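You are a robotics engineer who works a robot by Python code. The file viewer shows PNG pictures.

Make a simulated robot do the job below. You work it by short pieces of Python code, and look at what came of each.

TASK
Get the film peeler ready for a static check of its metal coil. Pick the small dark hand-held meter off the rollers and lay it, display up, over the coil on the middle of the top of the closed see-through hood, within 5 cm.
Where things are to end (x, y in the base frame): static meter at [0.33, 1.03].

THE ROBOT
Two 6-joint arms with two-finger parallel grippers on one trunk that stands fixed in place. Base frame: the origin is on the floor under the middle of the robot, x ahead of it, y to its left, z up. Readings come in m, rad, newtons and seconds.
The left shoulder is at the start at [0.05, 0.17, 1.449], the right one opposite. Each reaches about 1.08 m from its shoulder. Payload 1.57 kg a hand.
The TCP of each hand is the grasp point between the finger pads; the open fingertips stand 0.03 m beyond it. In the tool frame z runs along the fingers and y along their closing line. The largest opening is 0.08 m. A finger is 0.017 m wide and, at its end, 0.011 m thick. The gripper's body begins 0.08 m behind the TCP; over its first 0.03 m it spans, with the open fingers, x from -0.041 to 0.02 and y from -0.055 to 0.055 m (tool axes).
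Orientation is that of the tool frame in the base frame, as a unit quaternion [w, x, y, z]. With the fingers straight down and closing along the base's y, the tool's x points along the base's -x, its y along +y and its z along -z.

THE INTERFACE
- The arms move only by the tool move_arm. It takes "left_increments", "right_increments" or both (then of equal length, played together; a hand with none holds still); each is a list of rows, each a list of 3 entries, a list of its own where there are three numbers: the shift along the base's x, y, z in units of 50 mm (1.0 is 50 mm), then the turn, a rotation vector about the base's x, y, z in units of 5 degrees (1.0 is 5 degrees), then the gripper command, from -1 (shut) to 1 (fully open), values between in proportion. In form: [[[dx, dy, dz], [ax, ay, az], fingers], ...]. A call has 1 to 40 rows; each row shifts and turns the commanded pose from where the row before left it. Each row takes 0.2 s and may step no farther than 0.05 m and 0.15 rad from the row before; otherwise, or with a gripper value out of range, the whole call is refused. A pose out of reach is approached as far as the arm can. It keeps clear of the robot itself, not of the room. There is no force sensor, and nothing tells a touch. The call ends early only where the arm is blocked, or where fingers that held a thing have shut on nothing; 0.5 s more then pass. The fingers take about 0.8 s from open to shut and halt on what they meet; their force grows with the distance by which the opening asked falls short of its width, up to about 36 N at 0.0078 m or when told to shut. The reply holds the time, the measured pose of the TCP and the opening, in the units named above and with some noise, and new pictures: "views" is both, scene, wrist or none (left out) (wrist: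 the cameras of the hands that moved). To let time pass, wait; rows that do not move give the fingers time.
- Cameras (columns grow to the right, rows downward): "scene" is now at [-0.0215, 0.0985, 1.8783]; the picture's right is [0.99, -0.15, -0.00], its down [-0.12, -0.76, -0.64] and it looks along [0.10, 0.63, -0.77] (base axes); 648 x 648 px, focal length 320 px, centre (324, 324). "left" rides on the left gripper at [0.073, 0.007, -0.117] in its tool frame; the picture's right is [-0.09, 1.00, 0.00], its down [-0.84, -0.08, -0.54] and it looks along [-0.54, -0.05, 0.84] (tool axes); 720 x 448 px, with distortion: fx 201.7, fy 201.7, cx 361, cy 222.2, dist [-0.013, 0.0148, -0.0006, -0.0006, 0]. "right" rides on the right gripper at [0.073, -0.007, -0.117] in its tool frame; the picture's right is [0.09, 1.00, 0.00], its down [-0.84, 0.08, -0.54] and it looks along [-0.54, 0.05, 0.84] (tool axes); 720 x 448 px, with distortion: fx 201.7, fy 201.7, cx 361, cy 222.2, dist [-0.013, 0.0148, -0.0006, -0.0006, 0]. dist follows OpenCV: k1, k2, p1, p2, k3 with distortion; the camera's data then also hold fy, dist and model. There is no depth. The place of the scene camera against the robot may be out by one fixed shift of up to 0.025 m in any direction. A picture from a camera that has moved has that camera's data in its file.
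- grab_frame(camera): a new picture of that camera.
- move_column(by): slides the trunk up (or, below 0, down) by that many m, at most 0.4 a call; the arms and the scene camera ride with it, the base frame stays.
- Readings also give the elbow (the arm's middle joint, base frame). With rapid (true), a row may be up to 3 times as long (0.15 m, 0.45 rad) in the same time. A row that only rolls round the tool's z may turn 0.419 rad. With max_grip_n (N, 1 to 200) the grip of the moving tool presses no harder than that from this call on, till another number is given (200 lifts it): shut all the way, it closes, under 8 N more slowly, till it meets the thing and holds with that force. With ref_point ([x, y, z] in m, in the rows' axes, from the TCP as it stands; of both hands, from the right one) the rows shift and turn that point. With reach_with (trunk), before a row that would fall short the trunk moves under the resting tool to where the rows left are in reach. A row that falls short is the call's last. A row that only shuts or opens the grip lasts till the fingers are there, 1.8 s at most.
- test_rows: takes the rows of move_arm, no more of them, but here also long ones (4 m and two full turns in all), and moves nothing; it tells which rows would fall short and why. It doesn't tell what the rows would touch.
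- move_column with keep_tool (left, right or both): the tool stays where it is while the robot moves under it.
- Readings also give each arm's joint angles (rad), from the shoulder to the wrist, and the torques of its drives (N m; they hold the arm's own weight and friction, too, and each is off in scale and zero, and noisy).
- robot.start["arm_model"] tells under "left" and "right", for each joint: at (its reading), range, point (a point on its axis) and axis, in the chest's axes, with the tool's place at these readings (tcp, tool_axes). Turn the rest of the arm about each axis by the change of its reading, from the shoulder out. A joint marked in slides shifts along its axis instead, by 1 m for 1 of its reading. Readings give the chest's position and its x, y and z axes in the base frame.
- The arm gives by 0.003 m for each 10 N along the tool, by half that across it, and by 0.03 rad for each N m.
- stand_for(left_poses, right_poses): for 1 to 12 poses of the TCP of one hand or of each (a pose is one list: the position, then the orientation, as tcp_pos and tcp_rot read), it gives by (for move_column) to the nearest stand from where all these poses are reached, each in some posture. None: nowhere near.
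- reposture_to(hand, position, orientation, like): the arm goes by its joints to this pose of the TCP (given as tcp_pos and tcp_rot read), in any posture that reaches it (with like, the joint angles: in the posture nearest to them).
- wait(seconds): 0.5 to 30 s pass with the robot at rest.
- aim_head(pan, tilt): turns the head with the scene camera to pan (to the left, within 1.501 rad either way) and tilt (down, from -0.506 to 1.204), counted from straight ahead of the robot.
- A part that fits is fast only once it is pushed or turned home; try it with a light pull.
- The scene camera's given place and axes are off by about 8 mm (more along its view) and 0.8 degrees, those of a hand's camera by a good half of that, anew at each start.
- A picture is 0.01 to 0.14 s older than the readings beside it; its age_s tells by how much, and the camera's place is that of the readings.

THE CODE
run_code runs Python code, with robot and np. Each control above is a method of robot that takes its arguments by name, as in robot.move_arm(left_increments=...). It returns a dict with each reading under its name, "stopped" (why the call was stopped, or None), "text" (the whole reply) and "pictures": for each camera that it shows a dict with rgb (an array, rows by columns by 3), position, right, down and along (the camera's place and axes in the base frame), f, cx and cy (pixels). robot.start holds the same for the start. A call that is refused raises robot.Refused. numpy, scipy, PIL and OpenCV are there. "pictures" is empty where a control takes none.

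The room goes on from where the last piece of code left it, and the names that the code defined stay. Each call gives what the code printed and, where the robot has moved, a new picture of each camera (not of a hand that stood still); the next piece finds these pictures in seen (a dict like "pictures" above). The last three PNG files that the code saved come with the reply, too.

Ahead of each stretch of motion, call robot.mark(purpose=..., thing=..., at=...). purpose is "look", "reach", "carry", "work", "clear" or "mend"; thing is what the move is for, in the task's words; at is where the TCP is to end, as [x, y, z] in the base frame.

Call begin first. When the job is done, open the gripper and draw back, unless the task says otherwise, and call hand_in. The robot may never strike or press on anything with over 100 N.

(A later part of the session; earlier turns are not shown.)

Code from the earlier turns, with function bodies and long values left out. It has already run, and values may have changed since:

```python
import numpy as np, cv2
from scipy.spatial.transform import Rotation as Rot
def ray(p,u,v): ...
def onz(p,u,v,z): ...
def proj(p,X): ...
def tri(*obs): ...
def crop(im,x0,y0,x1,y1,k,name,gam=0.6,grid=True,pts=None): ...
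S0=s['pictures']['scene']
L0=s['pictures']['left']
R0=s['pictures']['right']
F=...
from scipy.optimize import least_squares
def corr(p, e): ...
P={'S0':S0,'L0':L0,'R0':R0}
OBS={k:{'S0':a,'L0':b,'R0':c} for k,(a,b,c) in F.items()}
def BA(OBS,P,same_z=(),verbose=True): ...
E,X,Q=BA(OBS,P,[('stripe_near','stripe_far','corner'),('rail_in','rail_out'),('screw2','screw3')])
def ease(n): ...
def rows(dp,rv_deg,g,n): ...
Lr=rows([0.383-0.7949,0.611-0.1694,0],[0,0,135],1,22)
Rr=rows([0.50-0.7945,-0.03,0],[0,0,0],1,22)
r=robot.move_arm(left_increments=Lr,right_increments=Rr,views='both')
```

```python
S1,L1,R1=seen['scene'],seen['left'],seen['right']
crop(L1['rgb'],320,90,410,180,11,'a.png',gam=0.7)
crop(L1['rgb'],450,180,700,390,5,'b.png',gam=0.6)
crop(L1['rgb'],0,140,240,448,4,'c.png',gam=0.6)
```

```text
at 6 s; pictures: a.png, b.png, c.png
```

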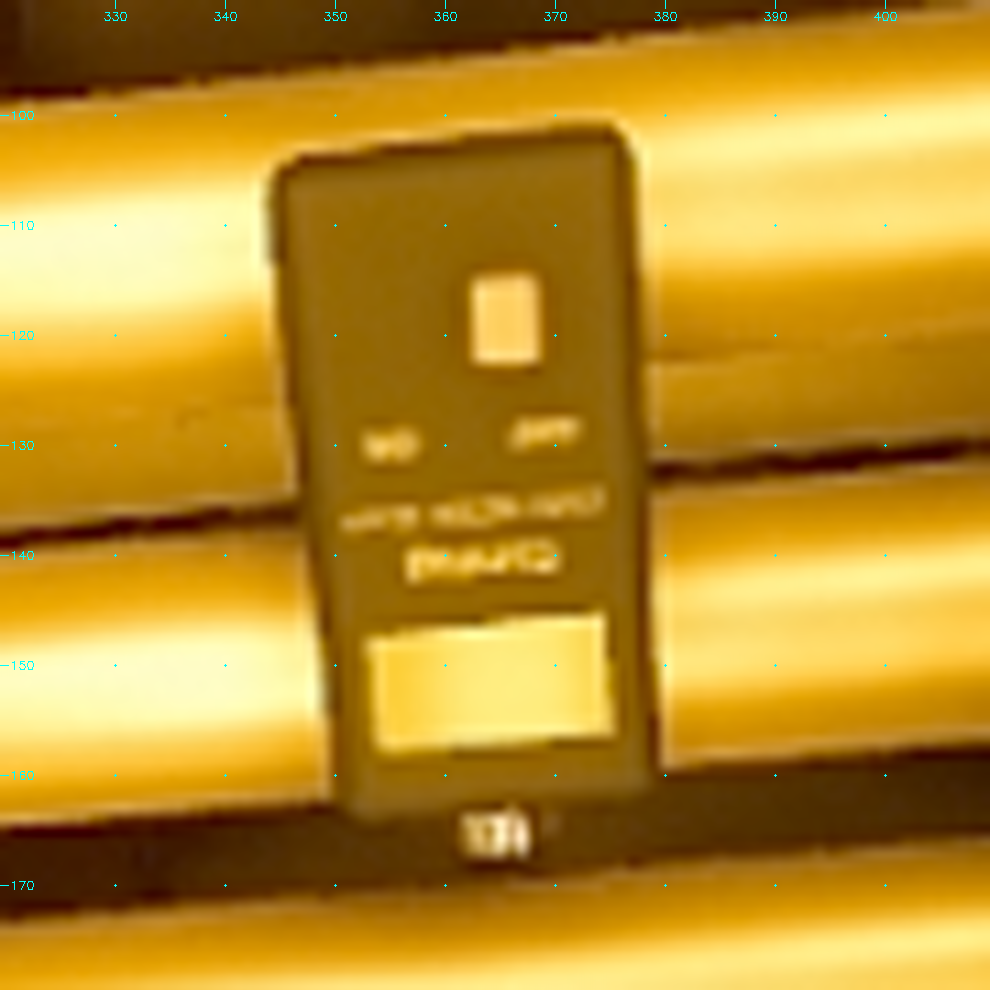

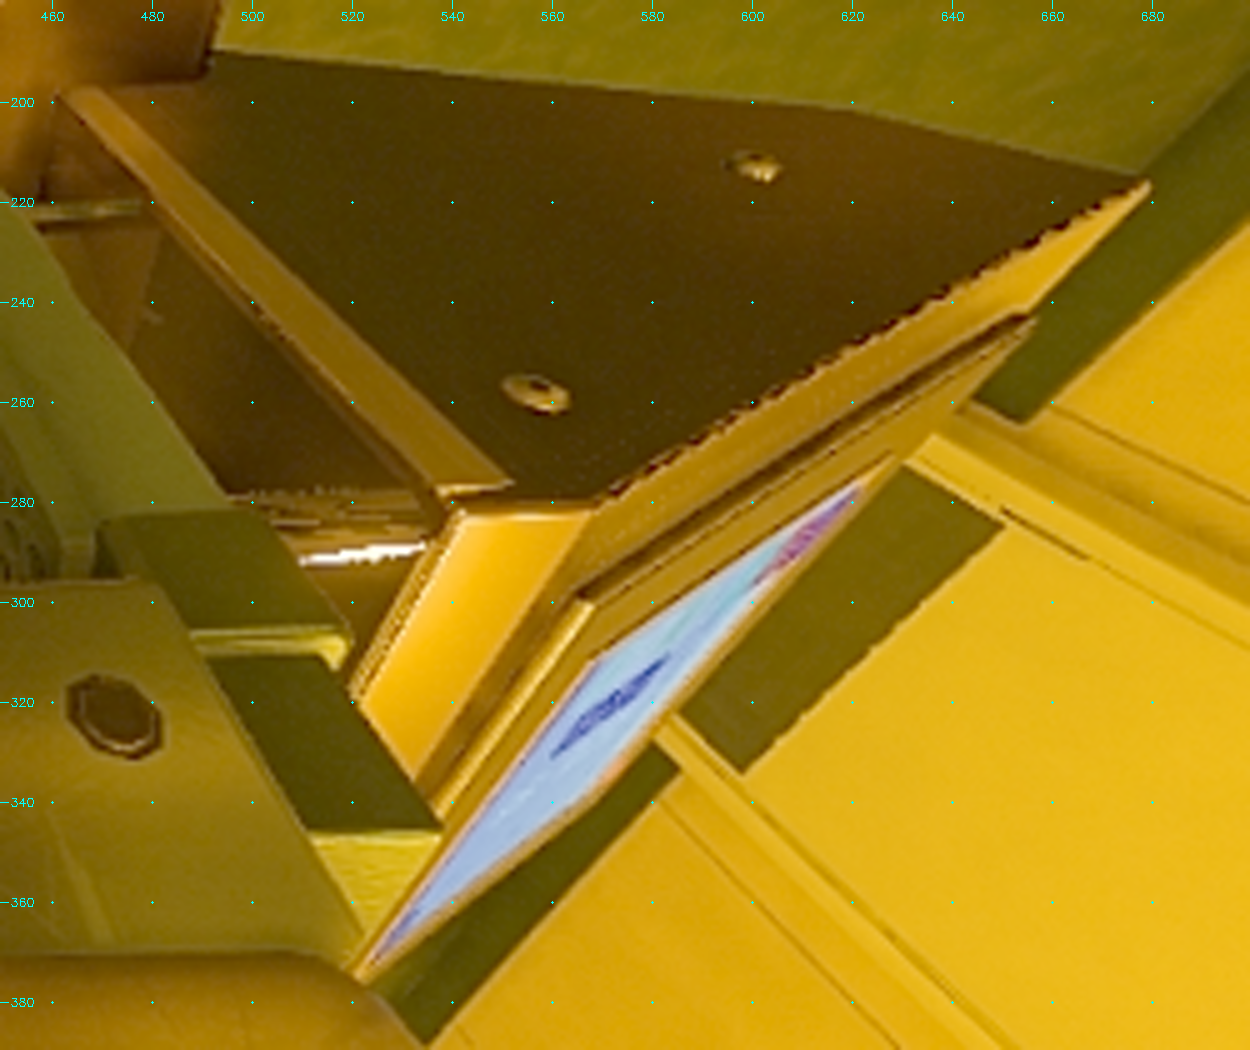

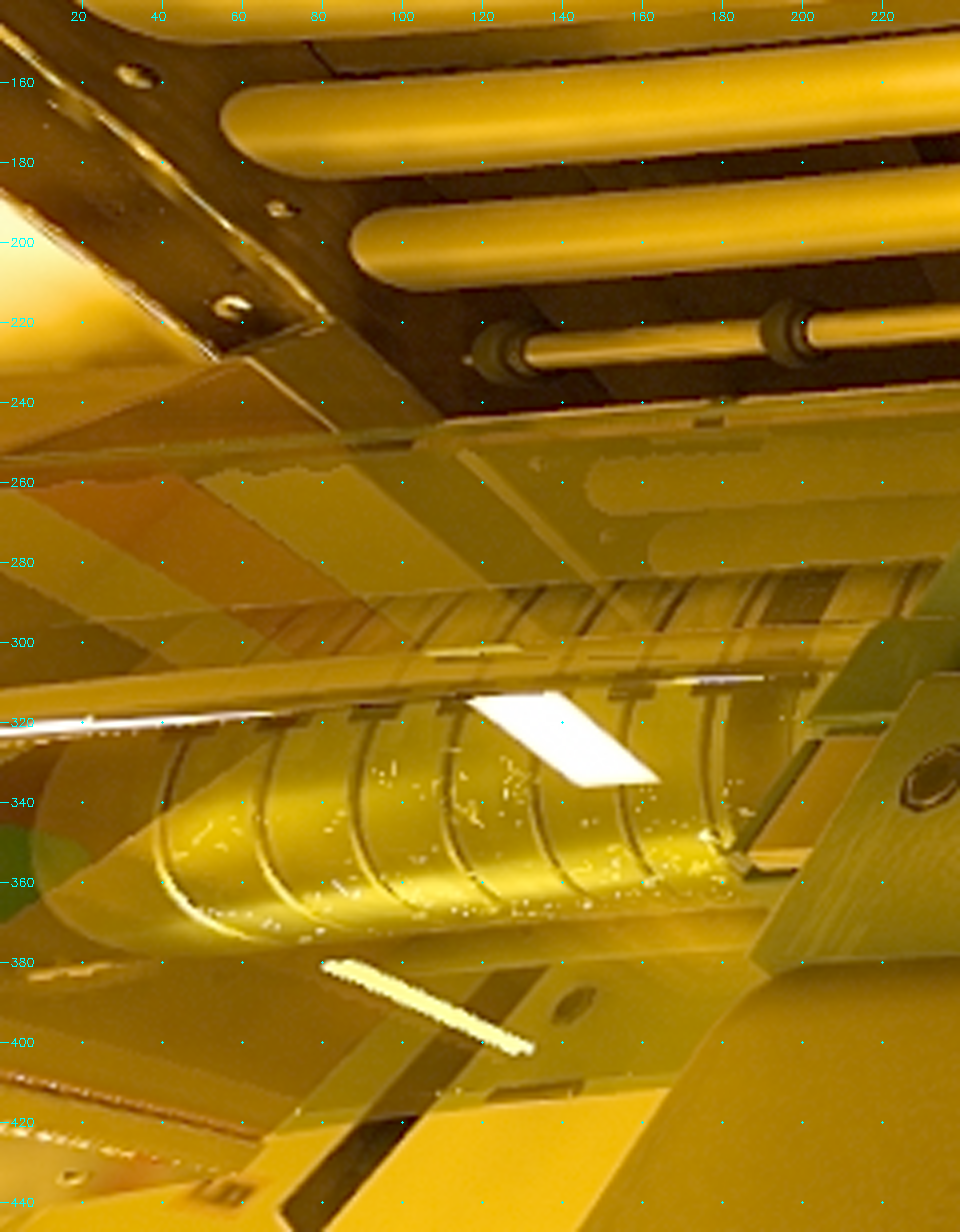

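```python
P.update(S1=S1,L1=L1,R1=R1)
def sb(u,v): return (370+u/12-.5,350+v/12-.5)
OBS['sw']={'S0':sb(550,456),'L1':(365.5,118.5)}
OBS['disp']={'S0':sb(360,334),'L1':(364.1,151.6)}
OBS['nose']={'S0':sb(264,292),'L1':(364.6,165.3)}
OBS['pscrew1']={'S0':(337.6,377),'L1':(557,258)}
OBS['pscrew2']={'S0':(304.5,436),'L1':(600.5,212.5)}
OBS['ptop']={'S0':(341,366),'L1':(568,281.5)}
OBS['bezel']={'S0':(322.5,363.3),'L1':(567.5,300)}
OBS['corner_far']={'S0':(451,252),'L1':(54,229)}
E,X,Q=BA(OBS,P,[('stripe_near','stripe_far','corner','corner_far'),('rail_in','rail_out'),('screw2','screw3')])
z=X['disp'][2]
cs=[onz(Q['L1'],*uv,z-0.004) for uv in ((343.3,104),(377.3,100.2),(379.6,162),(349.8,164.3))]
d=cs[0]-cs[3]+cs[1]-cs[2]
print(np.round(cs,4),np.mean(cs,0).round(4),np.degrees(np.arctan2(d[1],d[0])),[np.linalg.norm(cs[i]-cs[i-1]).round(4) for i in range(4)])
crop(S1['rgb'],220,380,380,500,7,'a.png',gam=0.7)
print('panel corner',tri((Q['S1'],281,459),(Q['L1'],679,215.5)))
```

```text
cost 6.9210663769896295
S [ 0.0052 -0.0067 -0.0076] [ 0.18  1.02 -0.23]
L [0.0009 0.0006 0.0006] [ 0.23 -0.16 -0.31]
R [ 0.0001 -0.0013 -0.0003] [-0.05  0.12  0.03]
stripe_near [1.3766 0.8305 0.9319] [0.0115 0.01   0.0066] {'S0': 0.4, 'L0': 0.4, 'R0': 0.1}
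stripe_far [1.441  0.8968 0.9321] [0.0126 0.011  0.0067] {'S0': 0.4, 'L0': 0.3, 'R0': 0.1}
corner [1.3409 0.7263 0.9316] [0.0109 0.0087 0.0066] {'S0': 0.4, 'L0': 0.4, 'R0': 0.4}
screw [1.2792 0.7867 0.9104] [0.01   0.0092 0.0067] {'S0': 0.1, 'L0': 0.1, 'R0': 0.2}
screw2 [1.2558 0.8022 0.8626] [0.0097 0.009  0.0072] {'S0': 0.1, 'L0': 0.3, 'R0': 0.3}
screw3 [1.1992 0.8593 0.8625] [0.009  0.0095 0.0072] {'S0': 0.7, 'L0': 0.5, 'R0': 0.1}
rail_in [0.6799 0.0641 0.9352] [0.0021 0.0021 0.0044] {'L0': 0.4, 'R0': 0.1, 'S0': 0.5}
rail_out [ 0.6165 -0.0018  0.9353] [0.0021 0.0023 0.0044] {'L0': 0.4, 'R0': 0.2, 'S0': 0.4}
table [ 0.7335 -0.2598  0.8935] [0.0028 0.0042 0.0057] {'L0': 0.3, 'R0': 0.3}
sw [0.3974 0.583  0.904 ] [0.0025 0.0024 0.0075] {'S0': 0.1, 'L1': 0.0}
disp [0.3579 0.6336 0.8978] [0.0026 0.003  0.0077] {'S0': 0.0, 'L1': 0.0}
nose [0.3364 0.6569 0.8899] [0.0027 0.0032 0.0077] {'S0': 0.2, 'L1': 0.1}
pscrew1 [0.1023 0.5302 1.137 ] [0.004  0.0023 0.0035] {'S0': 0.2, 'L1': 0.1}
pscrew2 [-0.0038  0.4243  1.0339] [0.004  0.0025 0.004 ] {'S0': 0.1, 'L1': 0.1}
ptop [0.1111 0.5428 1.1737] [0.0041 0.0023 0.0033] {'S0': 0.6, 'L1': 0.3}
bezel [0.0653 0.5584 1.1695] [0.0043 0.0025 0.0032] {'S0': 0.3, 'L1': 0.1}
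corner_far [0.8113 1.2503 0.9319] [0.007  0.0126 0.0067] {'S0': 0.1, 'L1': 0.1}
[[0.4459 0.5922 0.8938]
 [0.3998 0.5453 0.8938]
 [0.3163 0.6291 0.8938]
 [0.3638 0.6759 0.8938]] [0.3815 0.6106 0.8938] -45.32827315095136 [np.float64(0.1172), np.float64(0.0658), np.float64(0.1184), np.float64(0.0667)]
panel corner (array([-0.0692,  0.366 ,  1.0543]), [0.0028, 0.0028])
at 6 s; pictures: a.png
```

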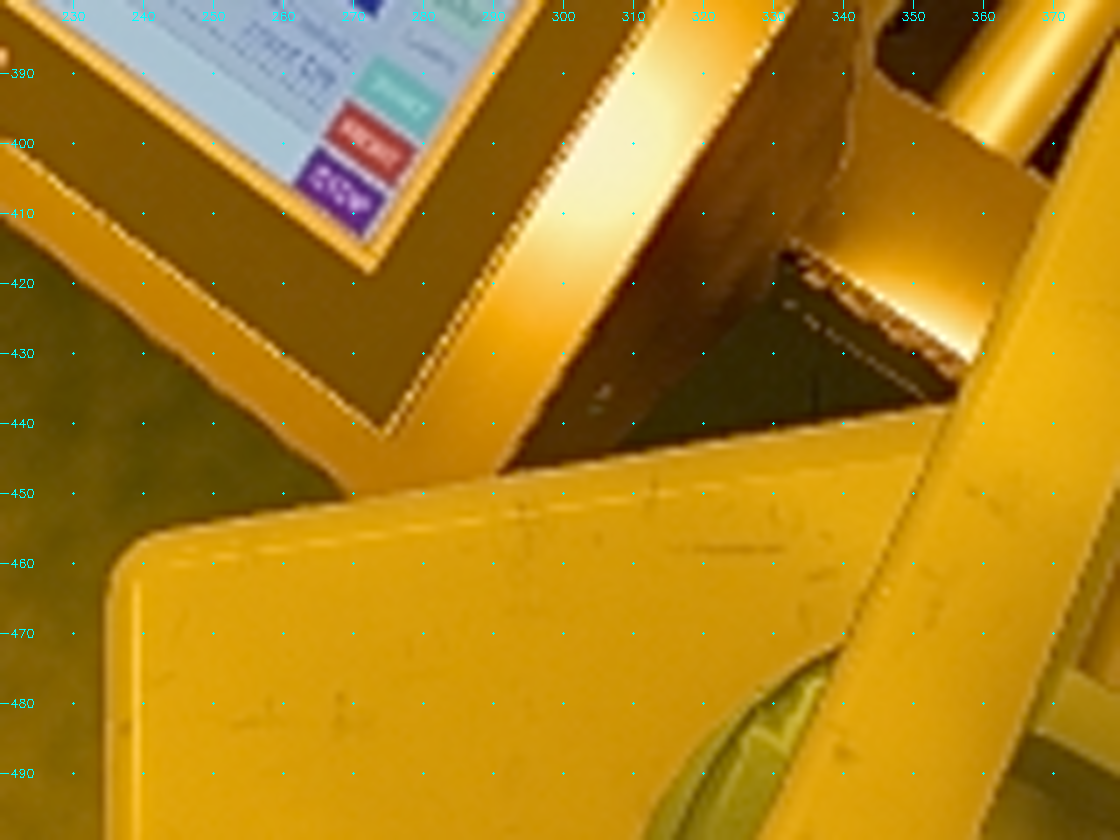

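```python
robot.mark(purpose='reach',thing='static meter',at=[0.382,0.612,0.968])
r=robot.move_column(by=-0.26)
print(r['text']); r2=r
```

```text
time_s: 9.2
left_tcp_pos: [0.3814, 0.613, 0.9686]
left_tcp_rot: [0.0, 0.924, -0.382, 0.002]
left_opening: 0.0802
left_joint angles: [0.929, 0.0, 0.059, 0.093, 0.003, -1.571, 1.429]
left_joint torques: [0.55, -0.02, -0.28, -0.26, 0.0, 0.01, -0.04]
left_elbow: [0.3219, 0.5296, 1.1884]
right_tcp_pos: [0.4976, -0.2006, 0.9688]
right_tcp_rot: [0.0, 0.001, 1.0, 0.001]
right_opening: 0.0802
right_joint angles: [0.07, 0.0, 0.007, 0.04, 0.0, -1.573, -0.07]
right_joint torques: [0.44, -0.07, 0.28, 0.19, -0.01, -0.03, 0.01]
right_elbow: [0.3982, -0.196, 1.1884]
trunk travel left (down, up): [-0.694, 0.276]
chest position: [0.0005, 0.0007, 1.1876]
chest axes: [[1.0, 0.0, -0.0008], [0.0, 1.0, -0.0006], [0.0008, 0.0006, 1.0]]
head pan, tilt: [1.419, 0.874]
at 9 s; pictures: scene, right, left
```

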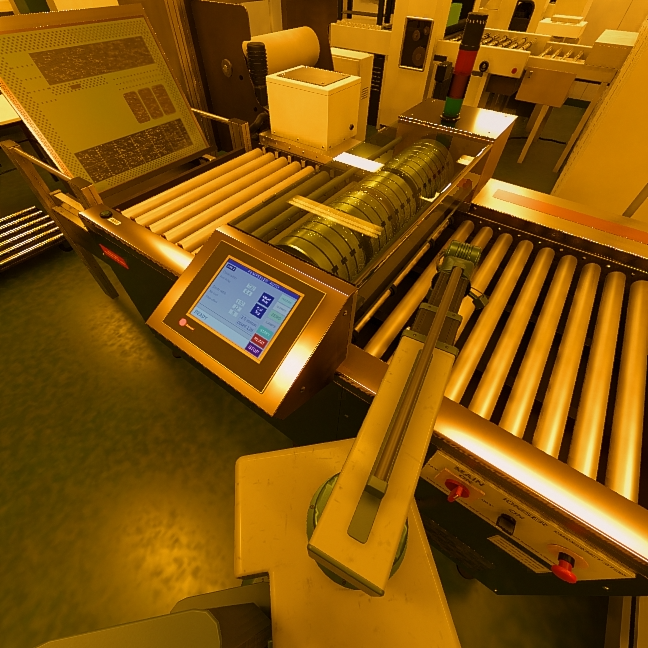

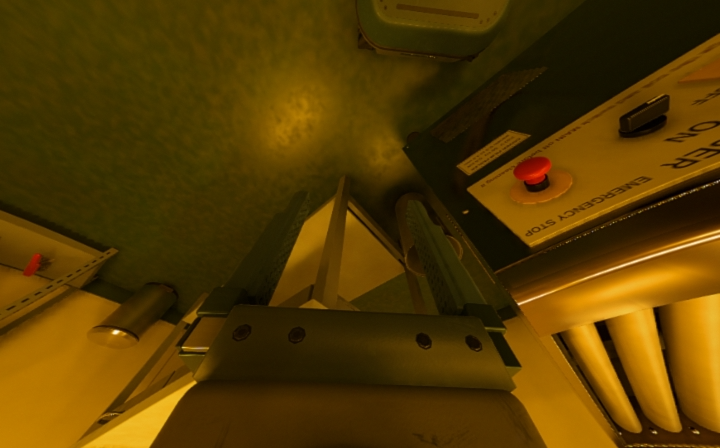

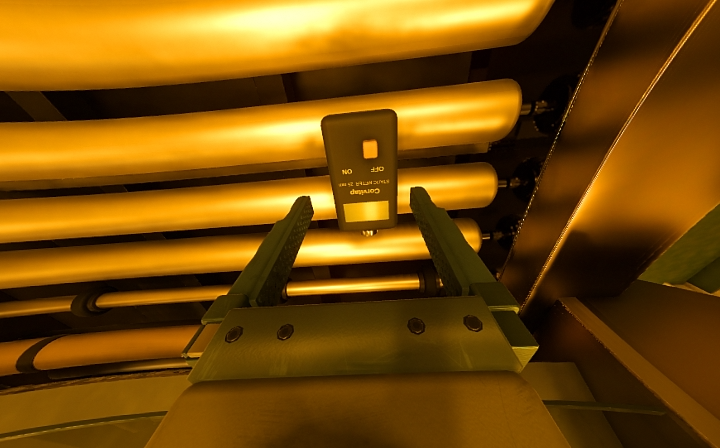

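```python
S2,L2,R2=seen['scene'],seen['left'],seen['right']
P.update(S2=S2,L2=L2,R2=R2)
crop(L2['rgb'],285,95,440,250,7,'a.png',gam=0.7)
crop(L2['rgb'],430,60,600,270,5,'b.png',gam=0.6)
crop(L1['rgb'],400,20,490,200,6,'c.png',gam=0.6)
```

```text
at 9 s; pictures: a.png, b.png, c.png
```

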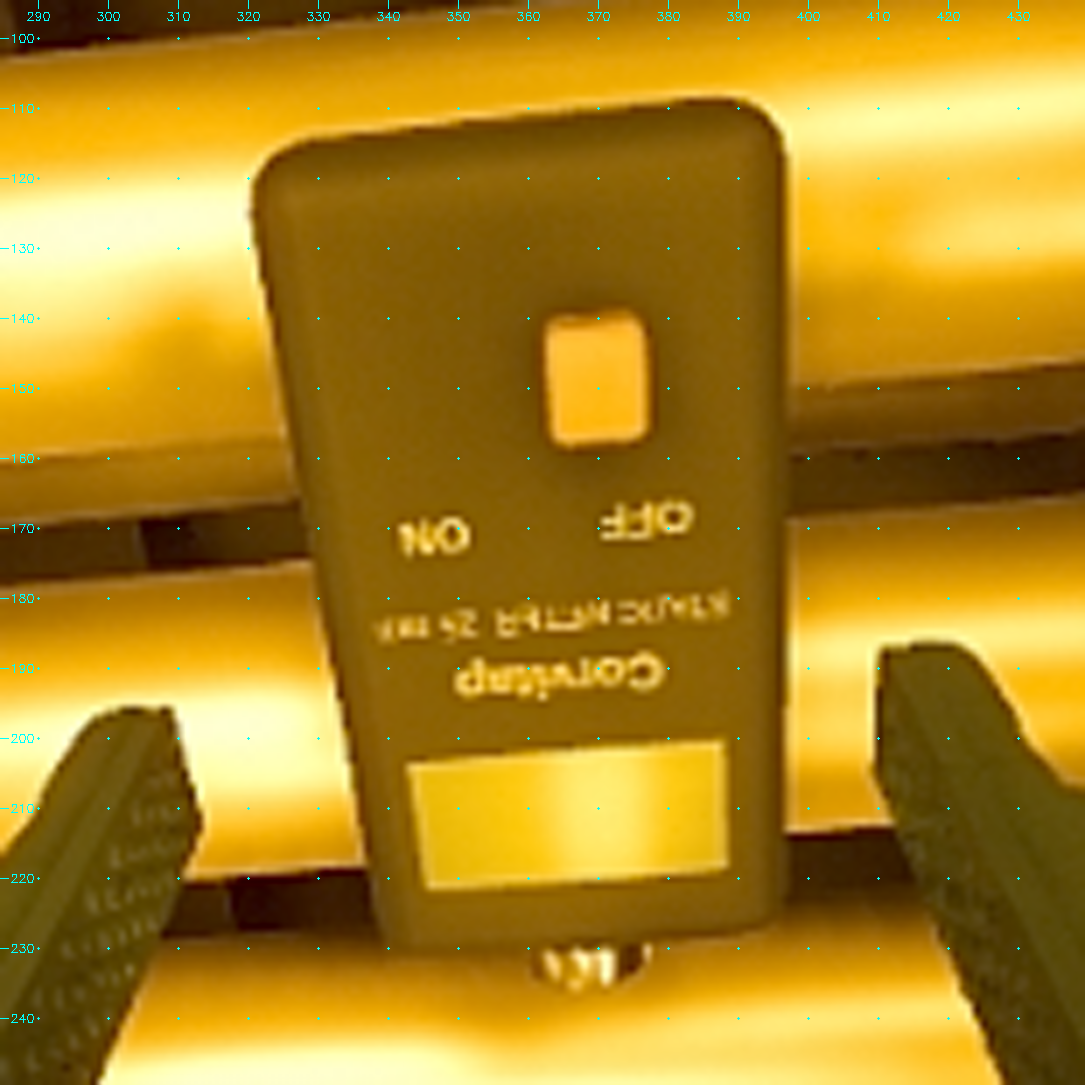

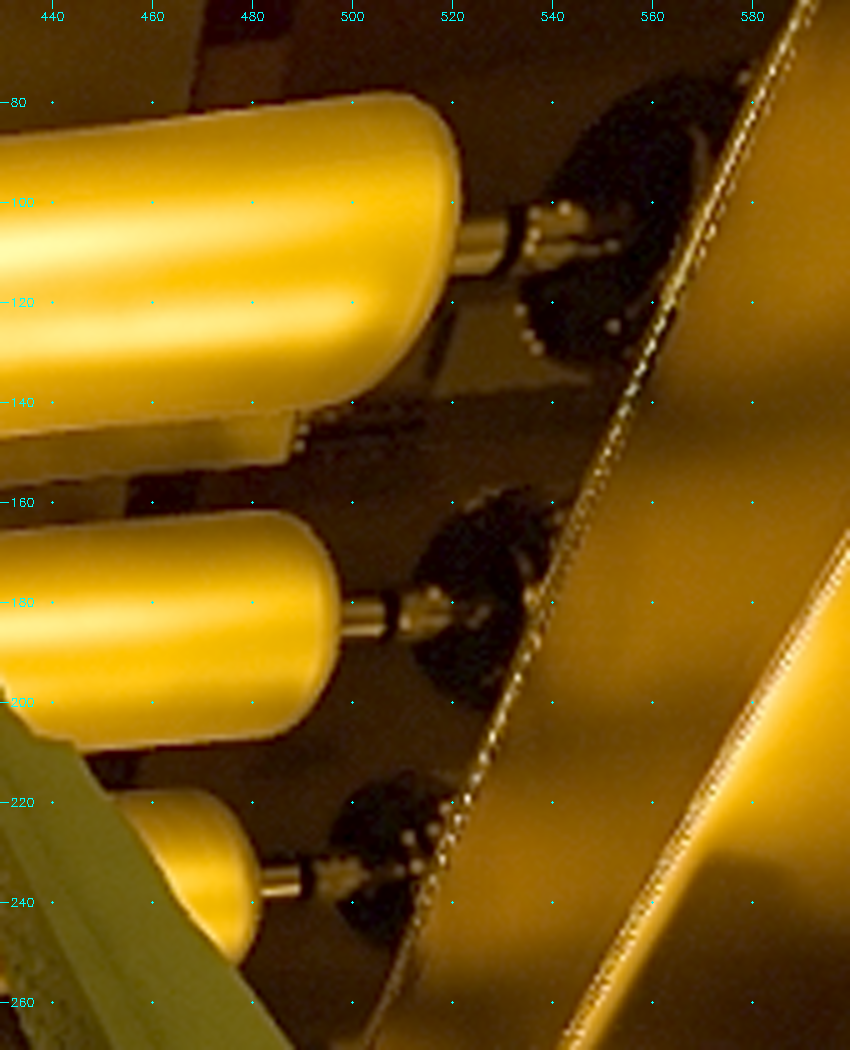

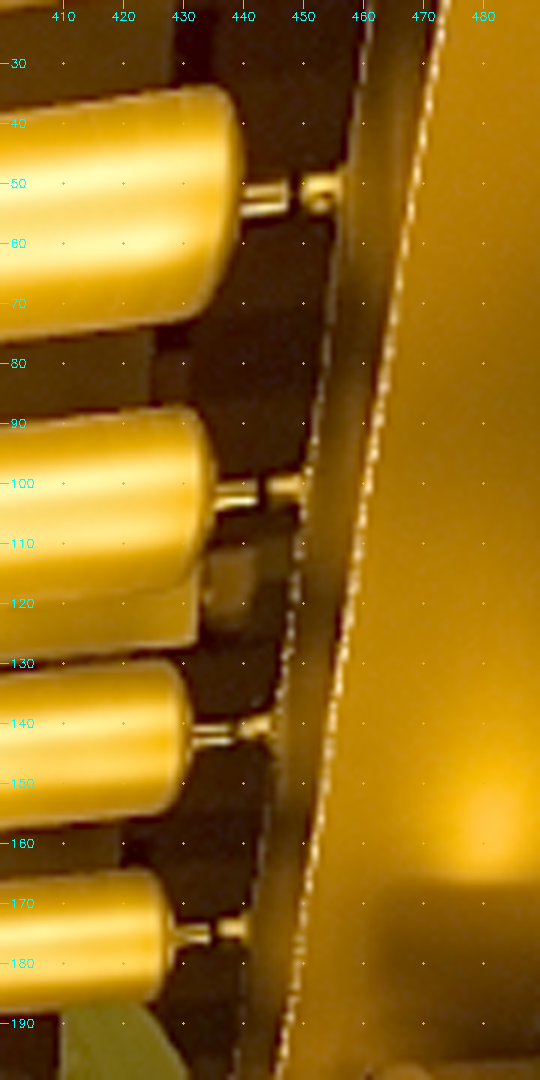

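```python
crop(S2['rgb'],200,190,400,340,6,'d.png',gam=0.6)
crop(S2['rgb'],330,80,530,230,6,'e.png',gam=0.6)
crop(L2['rgb'],0,260,720,448,2,'f.png',gam=0.5)
```

```text
at 9 s; pictures: d.png, e.png, f.png
```

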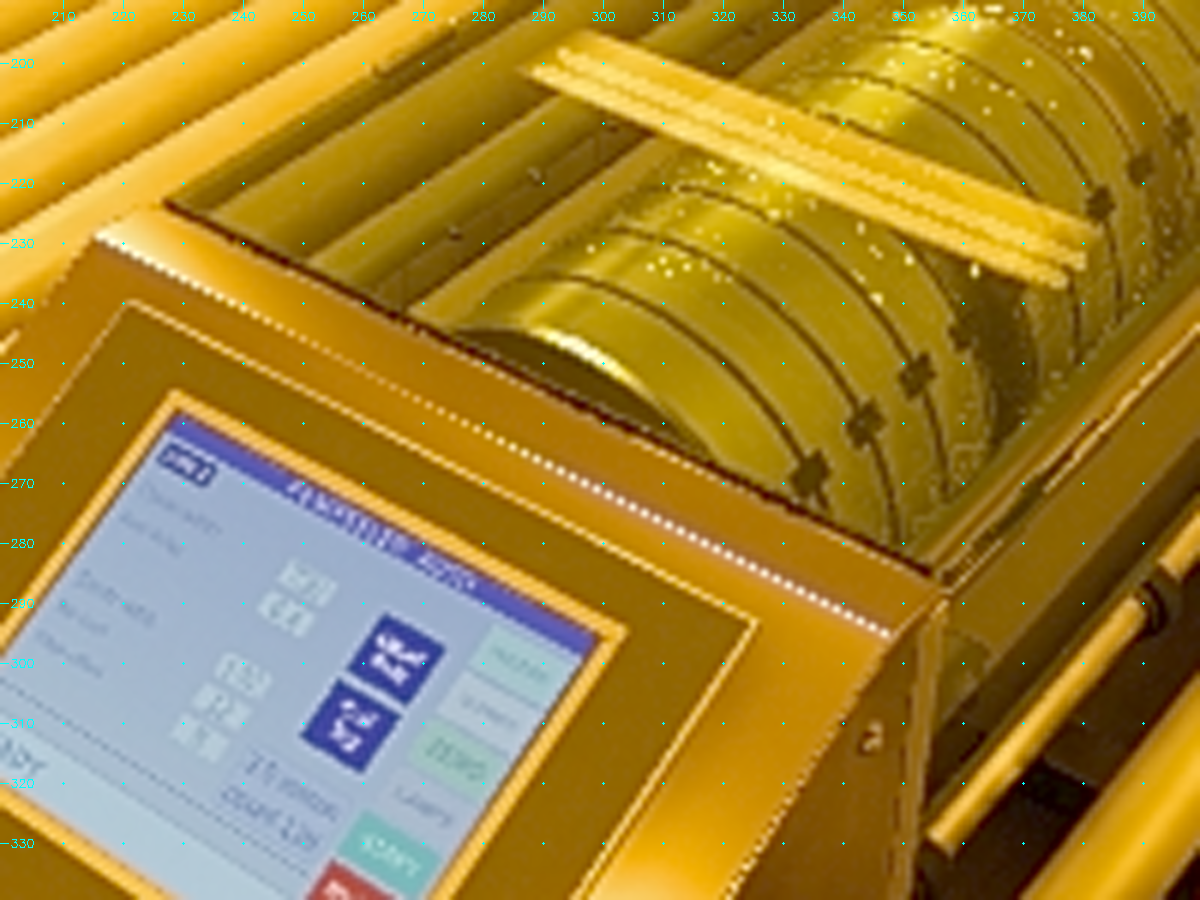

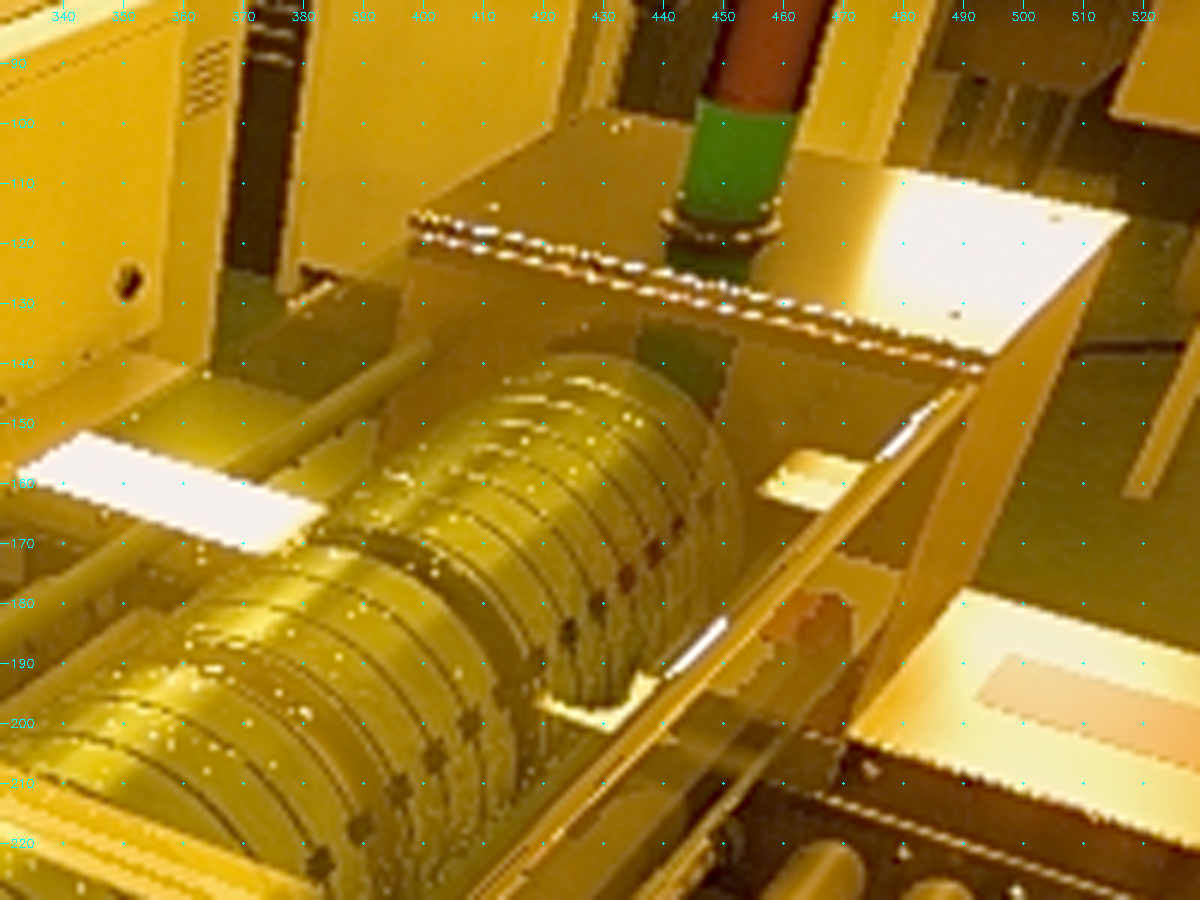

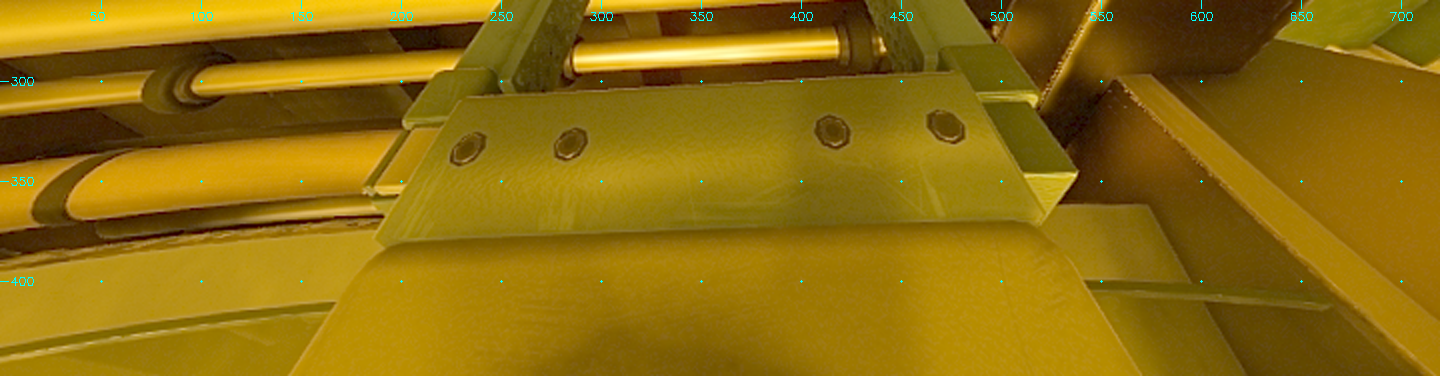

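```python
OBS['sw']['L2']=(369.8,148.7)
OBS['d1']={'L1':(352.8,147.2),'L2':(342.6,203.6),'S0':sb(428,296)}
OBS['d2']={'L1':(374.6,145.3),'L2':(388.1,200.1),'S0':sb(352,408)}
OBS['d3']={'L1':(375.3,156.4),'L2':(388.5,218.2),'S0':sb(292,374)}
OBS['d4']={'L1':(353.8,158),'L2':(345.5,221.6),'S0':sb(370,260)}
OBS['sh1']={'L1':(443.2,101.2),'L2':(532.3,107)}
OBS['sh2']={'L1':(438.8,141.3),'L2':(508,182.5)}
OBS['sh3']={'L1':(435,174.8),'L2':(491,235.5)}
OBS['pscrew1']['S2']=(344.7,312.3)
OBS['ptop']['S2']=(348.5,295.8)
OBS['bezel']['S2']=(325.7,293.2)
OBS['corner_far']['S2']=(470.7,202)
OBS['fs1']={'S0':(463,198.5),'S2':(488.6,131.8)}
OBS['fs2']={'S0':(398.4,178),'S2':(411.7,113.8)}
OBS['fs3']={'S0':(480,179),'S2':(505.2,115.7)}
OBS['fc']={'S0':(490.7,178.6),'S2':(517.8,115.4)}
OBS['fc2']={'S0':(469,205.3),'S2':(495,138.5)}
OBS['ptopL']={'S0':(235.5,302.8),'S2':(215,228.3)}
OBS['hoodL']={'S0':(244.2,297.2),'S2':(226.7,223.2)}
OBS['hinge']={'S0':(273,274),'S2':(262.3,201.2)}
E,X,Q=BA(OBS,P,[('stripe_near','stripe_far','corner','corner_far'),('rail_in','rail_out'),('screw2','screw3'),('d1','d2','d3','d4'),('sh1','sh2','sh3'),('fs1','fs2','fs3','fc','fc2'),('ptop','ptopL')])
a=np.array([1,1,0])/2**.5; b=np.array([-1,1,0])/2**.5   # along the rollers, toward the hood
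def mz(X): return np.array([X@a,X@b,X[2]]).round(4)
for n in X: print(n,mz(X[n]))
print('tcp',mz(np.array(r2['left_tcp_pos'])),'goal',mz(np.array([.33,1.03,0])))
z=X['d1'][2]-0.005
for uv in ((320.5,128),(337,218),(397.2,125),(396.8,212),(358,111.3),(367,229)): print(uv,mz(onz(Q['L2'],*uv,z)))
for uv in ((309.3,195.7),(313.5,212),(410,187.3),(409.3,205)): print('tip',uv,mz(onz(Q['L2'],*uv,r2['left_tcp_pos'][2]-0.03)))
# roller radius from silhouettes
for n,uvs in (('sh1',((470,82),(470,143))),('sh2',((470,162.2),(470,208)))):
    for uv in uvs:
        o,d=ray(Q['L2'],*uv);m=np.cross(d,a);m/=np.linalg.norm(m);print(n,((X[n]-o)@m).round(4))
```

```text
cost 11.118338423793867
S [ 0.0054 -0.0077 -0.0048] [ 0.11  1.07 -0.16]
L [0.0017 0.0015 0.001 ] [ 0.43 -0.19 -0.28]
R [ 0.0005 -0.0014 -0.0002] [0.02 0.13 0.02]
stripe_near [1.3734 0.8273 0.9322] [0.0087 0.0078 0.0056] {'S0': 0.4, 'L0': 0.3, 'R0': 0.1}
stripe_far [1.4373 0.893  0.9324] [0.0095 0.0085 0.0056] {'S0': 0.4, 'L0': 0.2, 'R0': 0.1}
corner [1.3379 0.7237 0.932 ] [0.0082 0.0069 0.0056] {'S0': 0.3, 'L0': 0.3, 'R0': 0.4}
screw [1.2766 0.7841 0.9108] [0.0077 0.0074 0.0058] {'S0': 0.1, 'L0': 0.1, 'R0': 0.2}
screw2 [1.2532 0.7996 0.8633] [0.0074 0.0071 0.006 ] {'S0': 0.1, 'L0': 0.3, 'R0': 0.3}
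screw3 [1.1969 0.8566 0.8631] [0.0069 0.0075 0.006 ] {'S0': 0.6, 'L0': 0.5, 'R0': 0.1}
rail_in [0.6793 0.0646 0.9348] [0.0016 0.0014 0.0041] {'L0': 0.4, 'R0': 0.1, 'S0': 0.5}
rail_out [ 0.6157 -0.0014  0.935 ] [0.0016 0.0015 0.0041] {'L0': 0.3, 'R0': 0.2, 'S0': 0.4}
table [ 0.7328 -0.2594  0.8934] [0.0024 0.0038 0.0054] {'L0': 0.4, 'R0': 0.4}
sw [0.3977 0.5823 0.9036] [0.002  0.0014 0.0055] {'S0': 0.2, 'L1': 0.2, 'L2': 0.1}
disp [0.3579 0.6327 0.8986] [0.0023 0.0023 0.0064] {'S0': 0.1, 'L1': 0.0}
nose [0.3365 0.6559 0.8907] [0.0023 0.0025 0.0064] {'S0': 0.1, 'L1': 0.1}
pscrew1 [0.1033 0.5303 1.1377] [0.0029 0.0019 0.0029] {'S0': 0.2, 'L1': 0.1, 'S2': 0.1}
pscrew2 [-0.0029  0.4246  1.0346] [0.003  0.0022 0.0033] {'S0': 0.2, 'L1': 0.1}
ptop [0.1114 0.5427 1.1736] [0.0029 0.0019 0.0028] {'S0': 0.6, 'L1': 0.5, 'S2': 0.4}
bezel [0.0672 0.5585 1.1702] [0.0031 0.002  0.0028] {'S0': 0.5, 'L1': 0.2, 'S2': 0.3}
corner_far [0.8107 1.2478 0.9322] [0.0059 0.0098 0.0057] {'S0': 0.1, 'L1': 0.1, 'S2': 0.2}
d1 [0.3824 0.642  0.8984] [0.002  0.0017 0.0036] {'L1': 0.4, 'L2': 0.2, 'S0': 0.2}
d2 [0.3492 0.609  0.8983] [0.0021 0.0015 0.0036] {'L1': 0.2, 'L2': 0.1, 'S0': 0.4}
d3 [0.3337 0.6244 0.8983] [0.0021 0.0016 0.0036] {'L1': 0.4, 'L2': 0.2, 'S0': 0.3}
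d4 [0.3669 0.6574 0.8985] [0.0021 0.0019 0.0036] {'L1': 0.3, 'L2': 0.1, 'S0': 0.5}
sh1 [0.2901 0.4552 0.8507] [0.0024 0.0018 0.0037] {'L1': 0.3, 'L2': 0.1}
sh2 [0.2336 0.5115 0.8507] [0.0027 0.0016 0.0037] {'L1': 0.2, 'L2': 0.1}
sh3 [0.1773 0.5683 0.8507] [0.0031 0.0017 0.0037] {'L1': 0.2, 'L2': 0.1}
fs1 [0.796  1.2843 1.1888] [0.0076 0.0091 0.0055] {'S0': 0.3, 'S2': 0.3}
fs2 [0.5762 1.5021 1.1888] [0.0073 0.0106 0.0055] {'S0': 0.3, 'S2': 0.3}
fs3 [0.9519 1.4407 1.1887] [0.0087 0.0105 0.0055] {'S0': 0.1, 'S2': 0.1}
fc [1.0051 1.4377 1.1887] [0.009  0.0106 0.0055] {'S0': 0.1, 'S2': 0.1}
fc2 [0.7927 1.2263 1.1886] [0.0075 0.0087 0.0055] {'S0': 0.5, 'S2': 0.5}
ptopL [-0.1635  0.8158  1.1738] [0.0041 0.0045 0.0031] {'S0': 0.4, 'S2': 0.4}
hoodL [-0.1361  0.8325  1.176 ] [0.0041 0.0104 0.0083] {'S0': 0.1, 'S2': 0.1}
hinge [-0.0435  0.9302  1.1738] [0.0041 0.0119 0.0085] {'S0': 0.5, 'S2': 0.4}
stripe_near [ 1.5561 -0.3861  0.9322]
stripe_far [ 1.6478 -0.3848  0.9324]
corner [ 1.4578 -0.4343  0.932 ]
screw [ 1.4571 -0.3483  0.9108]
screw2 [ 1.4515 -0.3208  0.8633]
screw3 [ 1.452  -0.2406  0.8631]
rail_in [ 0.526  -0.4347  0.9348]
rail_out [ 0.4344 -0.4364  0.935 ]
table [ 0.3347 -0.7016  0.8934]
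sw [0.6929 0.1305 0.9036]
disp [0.7005 0.1943 0.8986]
nose [0.7018 0.2259 0.8907]
pscrew1 [0.448  0.302  1.1377]
pscrew2 [0.2982 0.3023 1.0346]
ptop [0.4625 0.305  1.1736]
bezel [0.4424 0.3474 1.1702]
corner_far [1.4555 0.3091 0.9322]
d1 [0.7244 0.1835 0.8984]
d2 [0.6776 0.1837 0.8983]
d3 [0.6775 0.2056 0.8983]
d4 [0.7243 0.2054 0.8985]
sh1 [0.527  0.1167 0.8507]
sh2 [0.5269 0.1965 0.8507]
sh3 [0.5272 0.2765 0.8507]
fs1 [1.471  0.3452 1.1888]
fs2 [1.4696 0.6547 1.1888]
fs3 [1.6918 0.3456 1.1887]
fc [1.7273 0.3059 1.1887]
fc2 [1.4276 0.3066 1.1886]
ptopL [0.4612 0.6925 1.1738]
hoodL [0.4924 0.6848 1.176 ]
hinge [0.627  0.6886 1.1738]
tcp [0.7031 0.1638 0.9686] goal [0.9617 0.495  0.    ]
(320.5, 128) [0.7343 0.1116 0.8934]
(337, 218) [0.7339 0.2032 0.8934]
(397.2, 125) [0.668  0.1151 0.8934]
(396.8, 212) [0.668  0.2012 0.8934]
(358, 111.3) [0.7006 0.1018 0.8934]
(367, 229) [0.7019 0.2207 0.8934]
tip (309.3, 195.7) [0.7438 0.1543 0.9386]
tip (313.5, 212) [0.7436 0.1692 0.9386]
tip (410, 187.3) [0.6646 0.1541 0.9386]
tip (409.3, 205) [0.6645 0.1695 0.9386]
sh1 -0.0272
sh1 0.0281
sh2 -0.028
sh2 0.0274
at 9 s; pictures: none, as the robot has not moved
```

```python
print('bar',mz(tri((Q['L1'],432,126.3),(Q['L2'],487.5,151.5))[0]))
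robot.mark(purpose='reach',thing='static meter',at=[0.380,0.611,0.9125])
r=robot.move_column(by=-0.056)
print(r['text']); r3=r
```

```text
bar [0.5297 0.1715 0.7973]
time_s: 10.4
left_tcp_pos: [0.3822, 0.6135, 0.9119]
left_tcp_rot: [0.0, 0.924, -0.382, 0.002]
left_opening: 0.0802
left_joint angles: [0.93, 0.0, 0.059, 0.093, 0.003, -1.571, 1.428]
left_joint torques: [0.36, -0.01, -0.09, -0.18, 0.05, 0.03, -0.01]
left_elbow: [0.3236, 0.5311, 1.1352]
right_tcp_pos: [0.498, -0.201, 0.9125]
right_tcp_rot: [0.0, 0.001, 1.0, 0.001]
right_opening: 0.0802
right_joint angles: [0.068, 0.0, 0.007, 0.04, 0.0, -1.573, -0.068]
right_joint torques: [-0.28, -0.07, -0.09, -0.21, 0.0, -0.02, 0.05]
right_elbow: [0.3984, -0.1971, 1.1309]
trunk travel left (down, up): [-0.638, 0.332]
chest position: [0.0005, 0.0012, 1.1327]
chest axes: [[1.0, 0.0, -0.0007], [0.0, 1.0, -0.0006], [0.0007, 0.0006, 1.0]]
head pan, tilt: [1.419, 0.874]
at 10 s; pictures: scene, right, left
```

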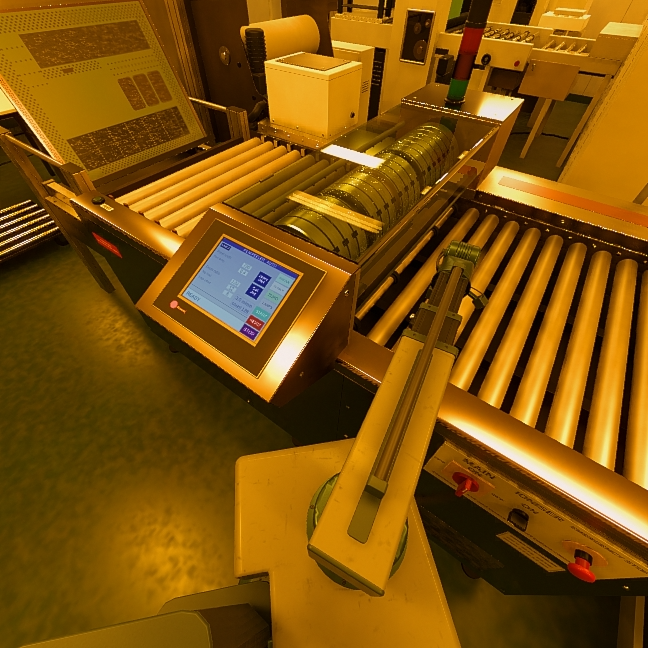

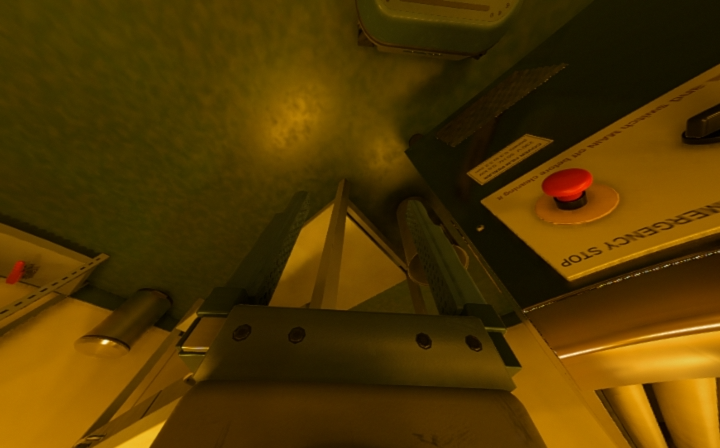

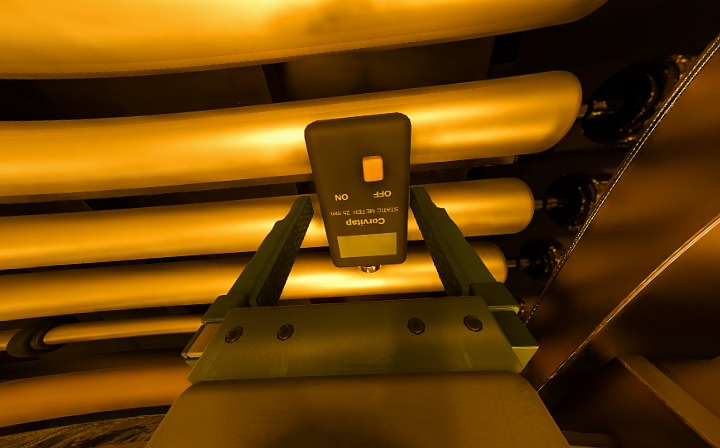

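```python
S3,L3=seen['scene'],seen['left']
P.update(S3=S3,L3=L3)
crop(L3['rgb'],275,100,450,285,6,'a.png',gam=0.6)
crop(L3['rgb'],480,50,680,300,4,'b.png',gam=0.6)
q=corr(L3,E['L'])
for n in ('d1','d2','d3','d4','sw','sh1','sh2','sh3'): print(n,proj(q,X[n]).round(1))
```

```text
d1 [[336.2 234. ]]
d2 [[395.3 230. ]]
d3 [[395.3 251.3]]
d4 [[340.2 254.9]]
sw [[371.9 166.7]]
sh1 [[586.7 107.7]]
sh2 [[543.  202.3]]
sh3 [[516.2 262.4]]
at 10 s; pictures: a.png, b.png
```

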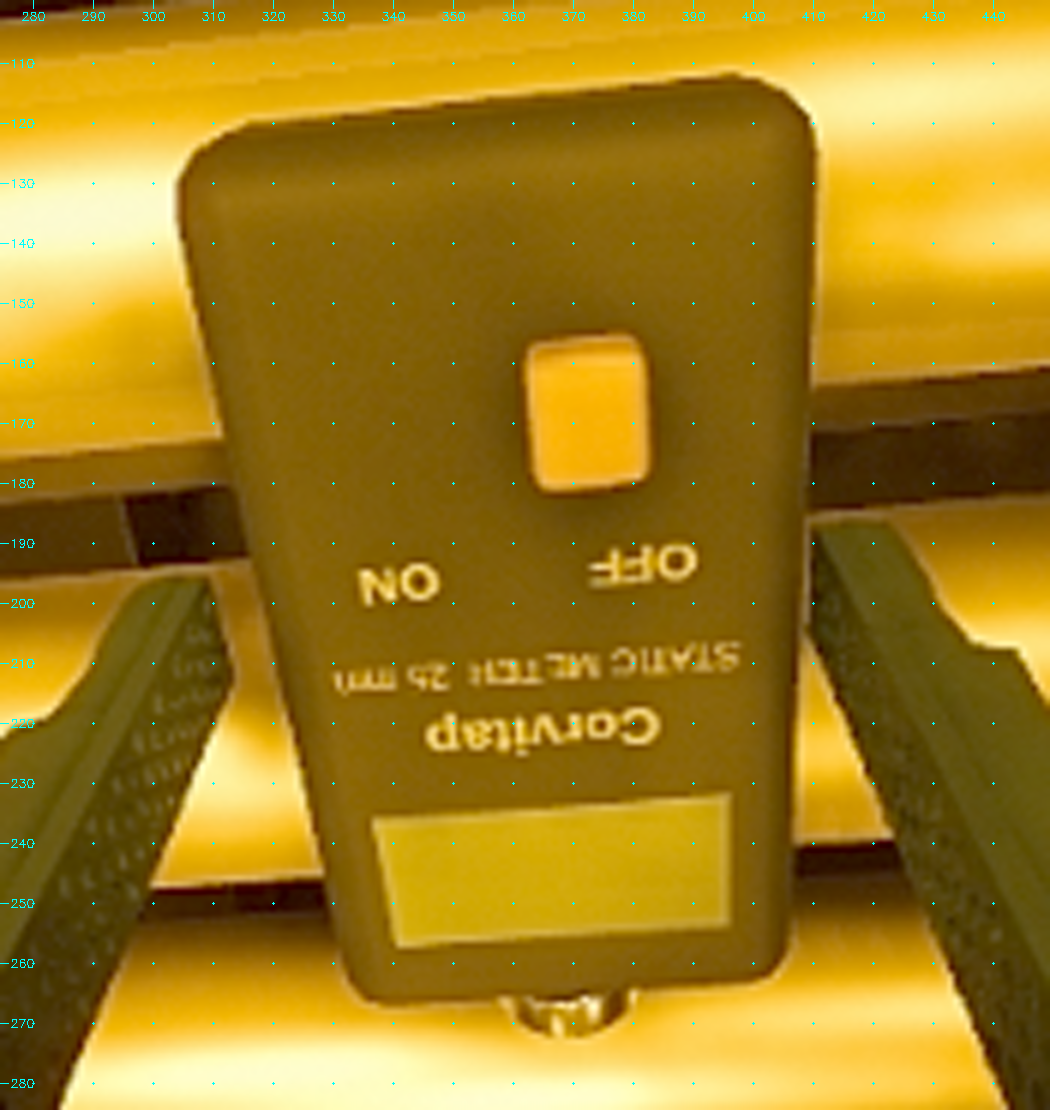

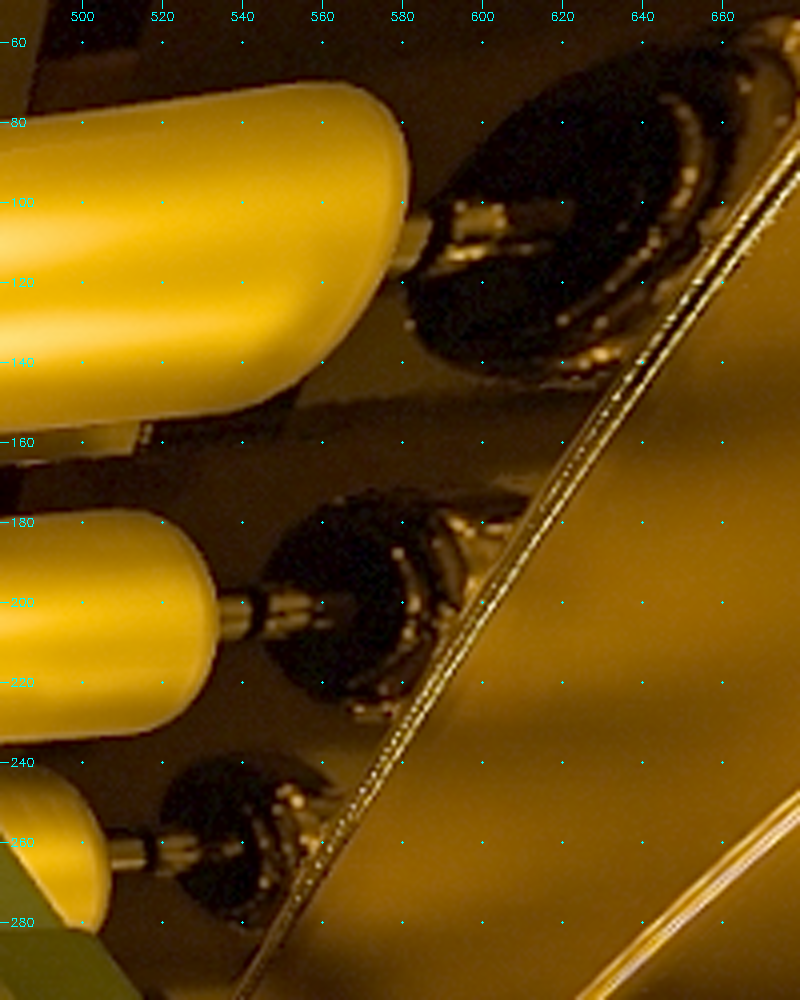

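```python
robot.mark(purpose='reach',thing='static meter',at=[0.380,0.611,0.912])
d=(-0.0028*a/0.05).tolist()
r=robot.move_arm(left_increments=[[d,[0,0,0],-1],[[0,0,0],[0,0,0],-1]],max_grip_n=22,views='wrist')
print(r['text']); r4=r
```

```text
time_s: 11.5
left_tcp_pos: [0.3796, 0.6106, 0.9125]
left_tcp_rot: [0.001, 0.924, -0.382, 0.001]
left_opening: 0.0658
left_joint angles: [0.929, 0.0, 0.058, 0.091, 0.003, -1.573, 1.428]
left_joint torques: [-0.52, -0.02, -0.07, 0.33, 0.13, 0.07, 0.02]
left_elbow: [0.3181, 0.5302, 1.135]
right_tcp_pos: [0.498, -0.2009, 0.9125]
right_tcp_rot: [0.0, 0.001, 1.0, 0.001]
right_opening: 0.0802
right_joint angles: [0.068, 0.0, 0.007, 0.04, 0.0, -1.573, -0.068]
right_joint torques: [0.18, -0.07, 0.22, -0.24, 0.0, -0.03, 0.02]
right_elbow: [0.3984, -0.1971, 1.1309]
left joints allow a turn about the tool's z of: [4.363, -1.571]
trunk travel left (down, up): [-0.638, 0.332]
chest position: [0.0005, 0.0012, 1.1327]
chest axes: [[1.0, 0.0, -0.0007], [0.0, 1.0, -0.0006], [0.0007, 0.0006, 1.0]]
head pan, tilt: [1.419, 0.874]
at 11 s; pictures: scene, left
```

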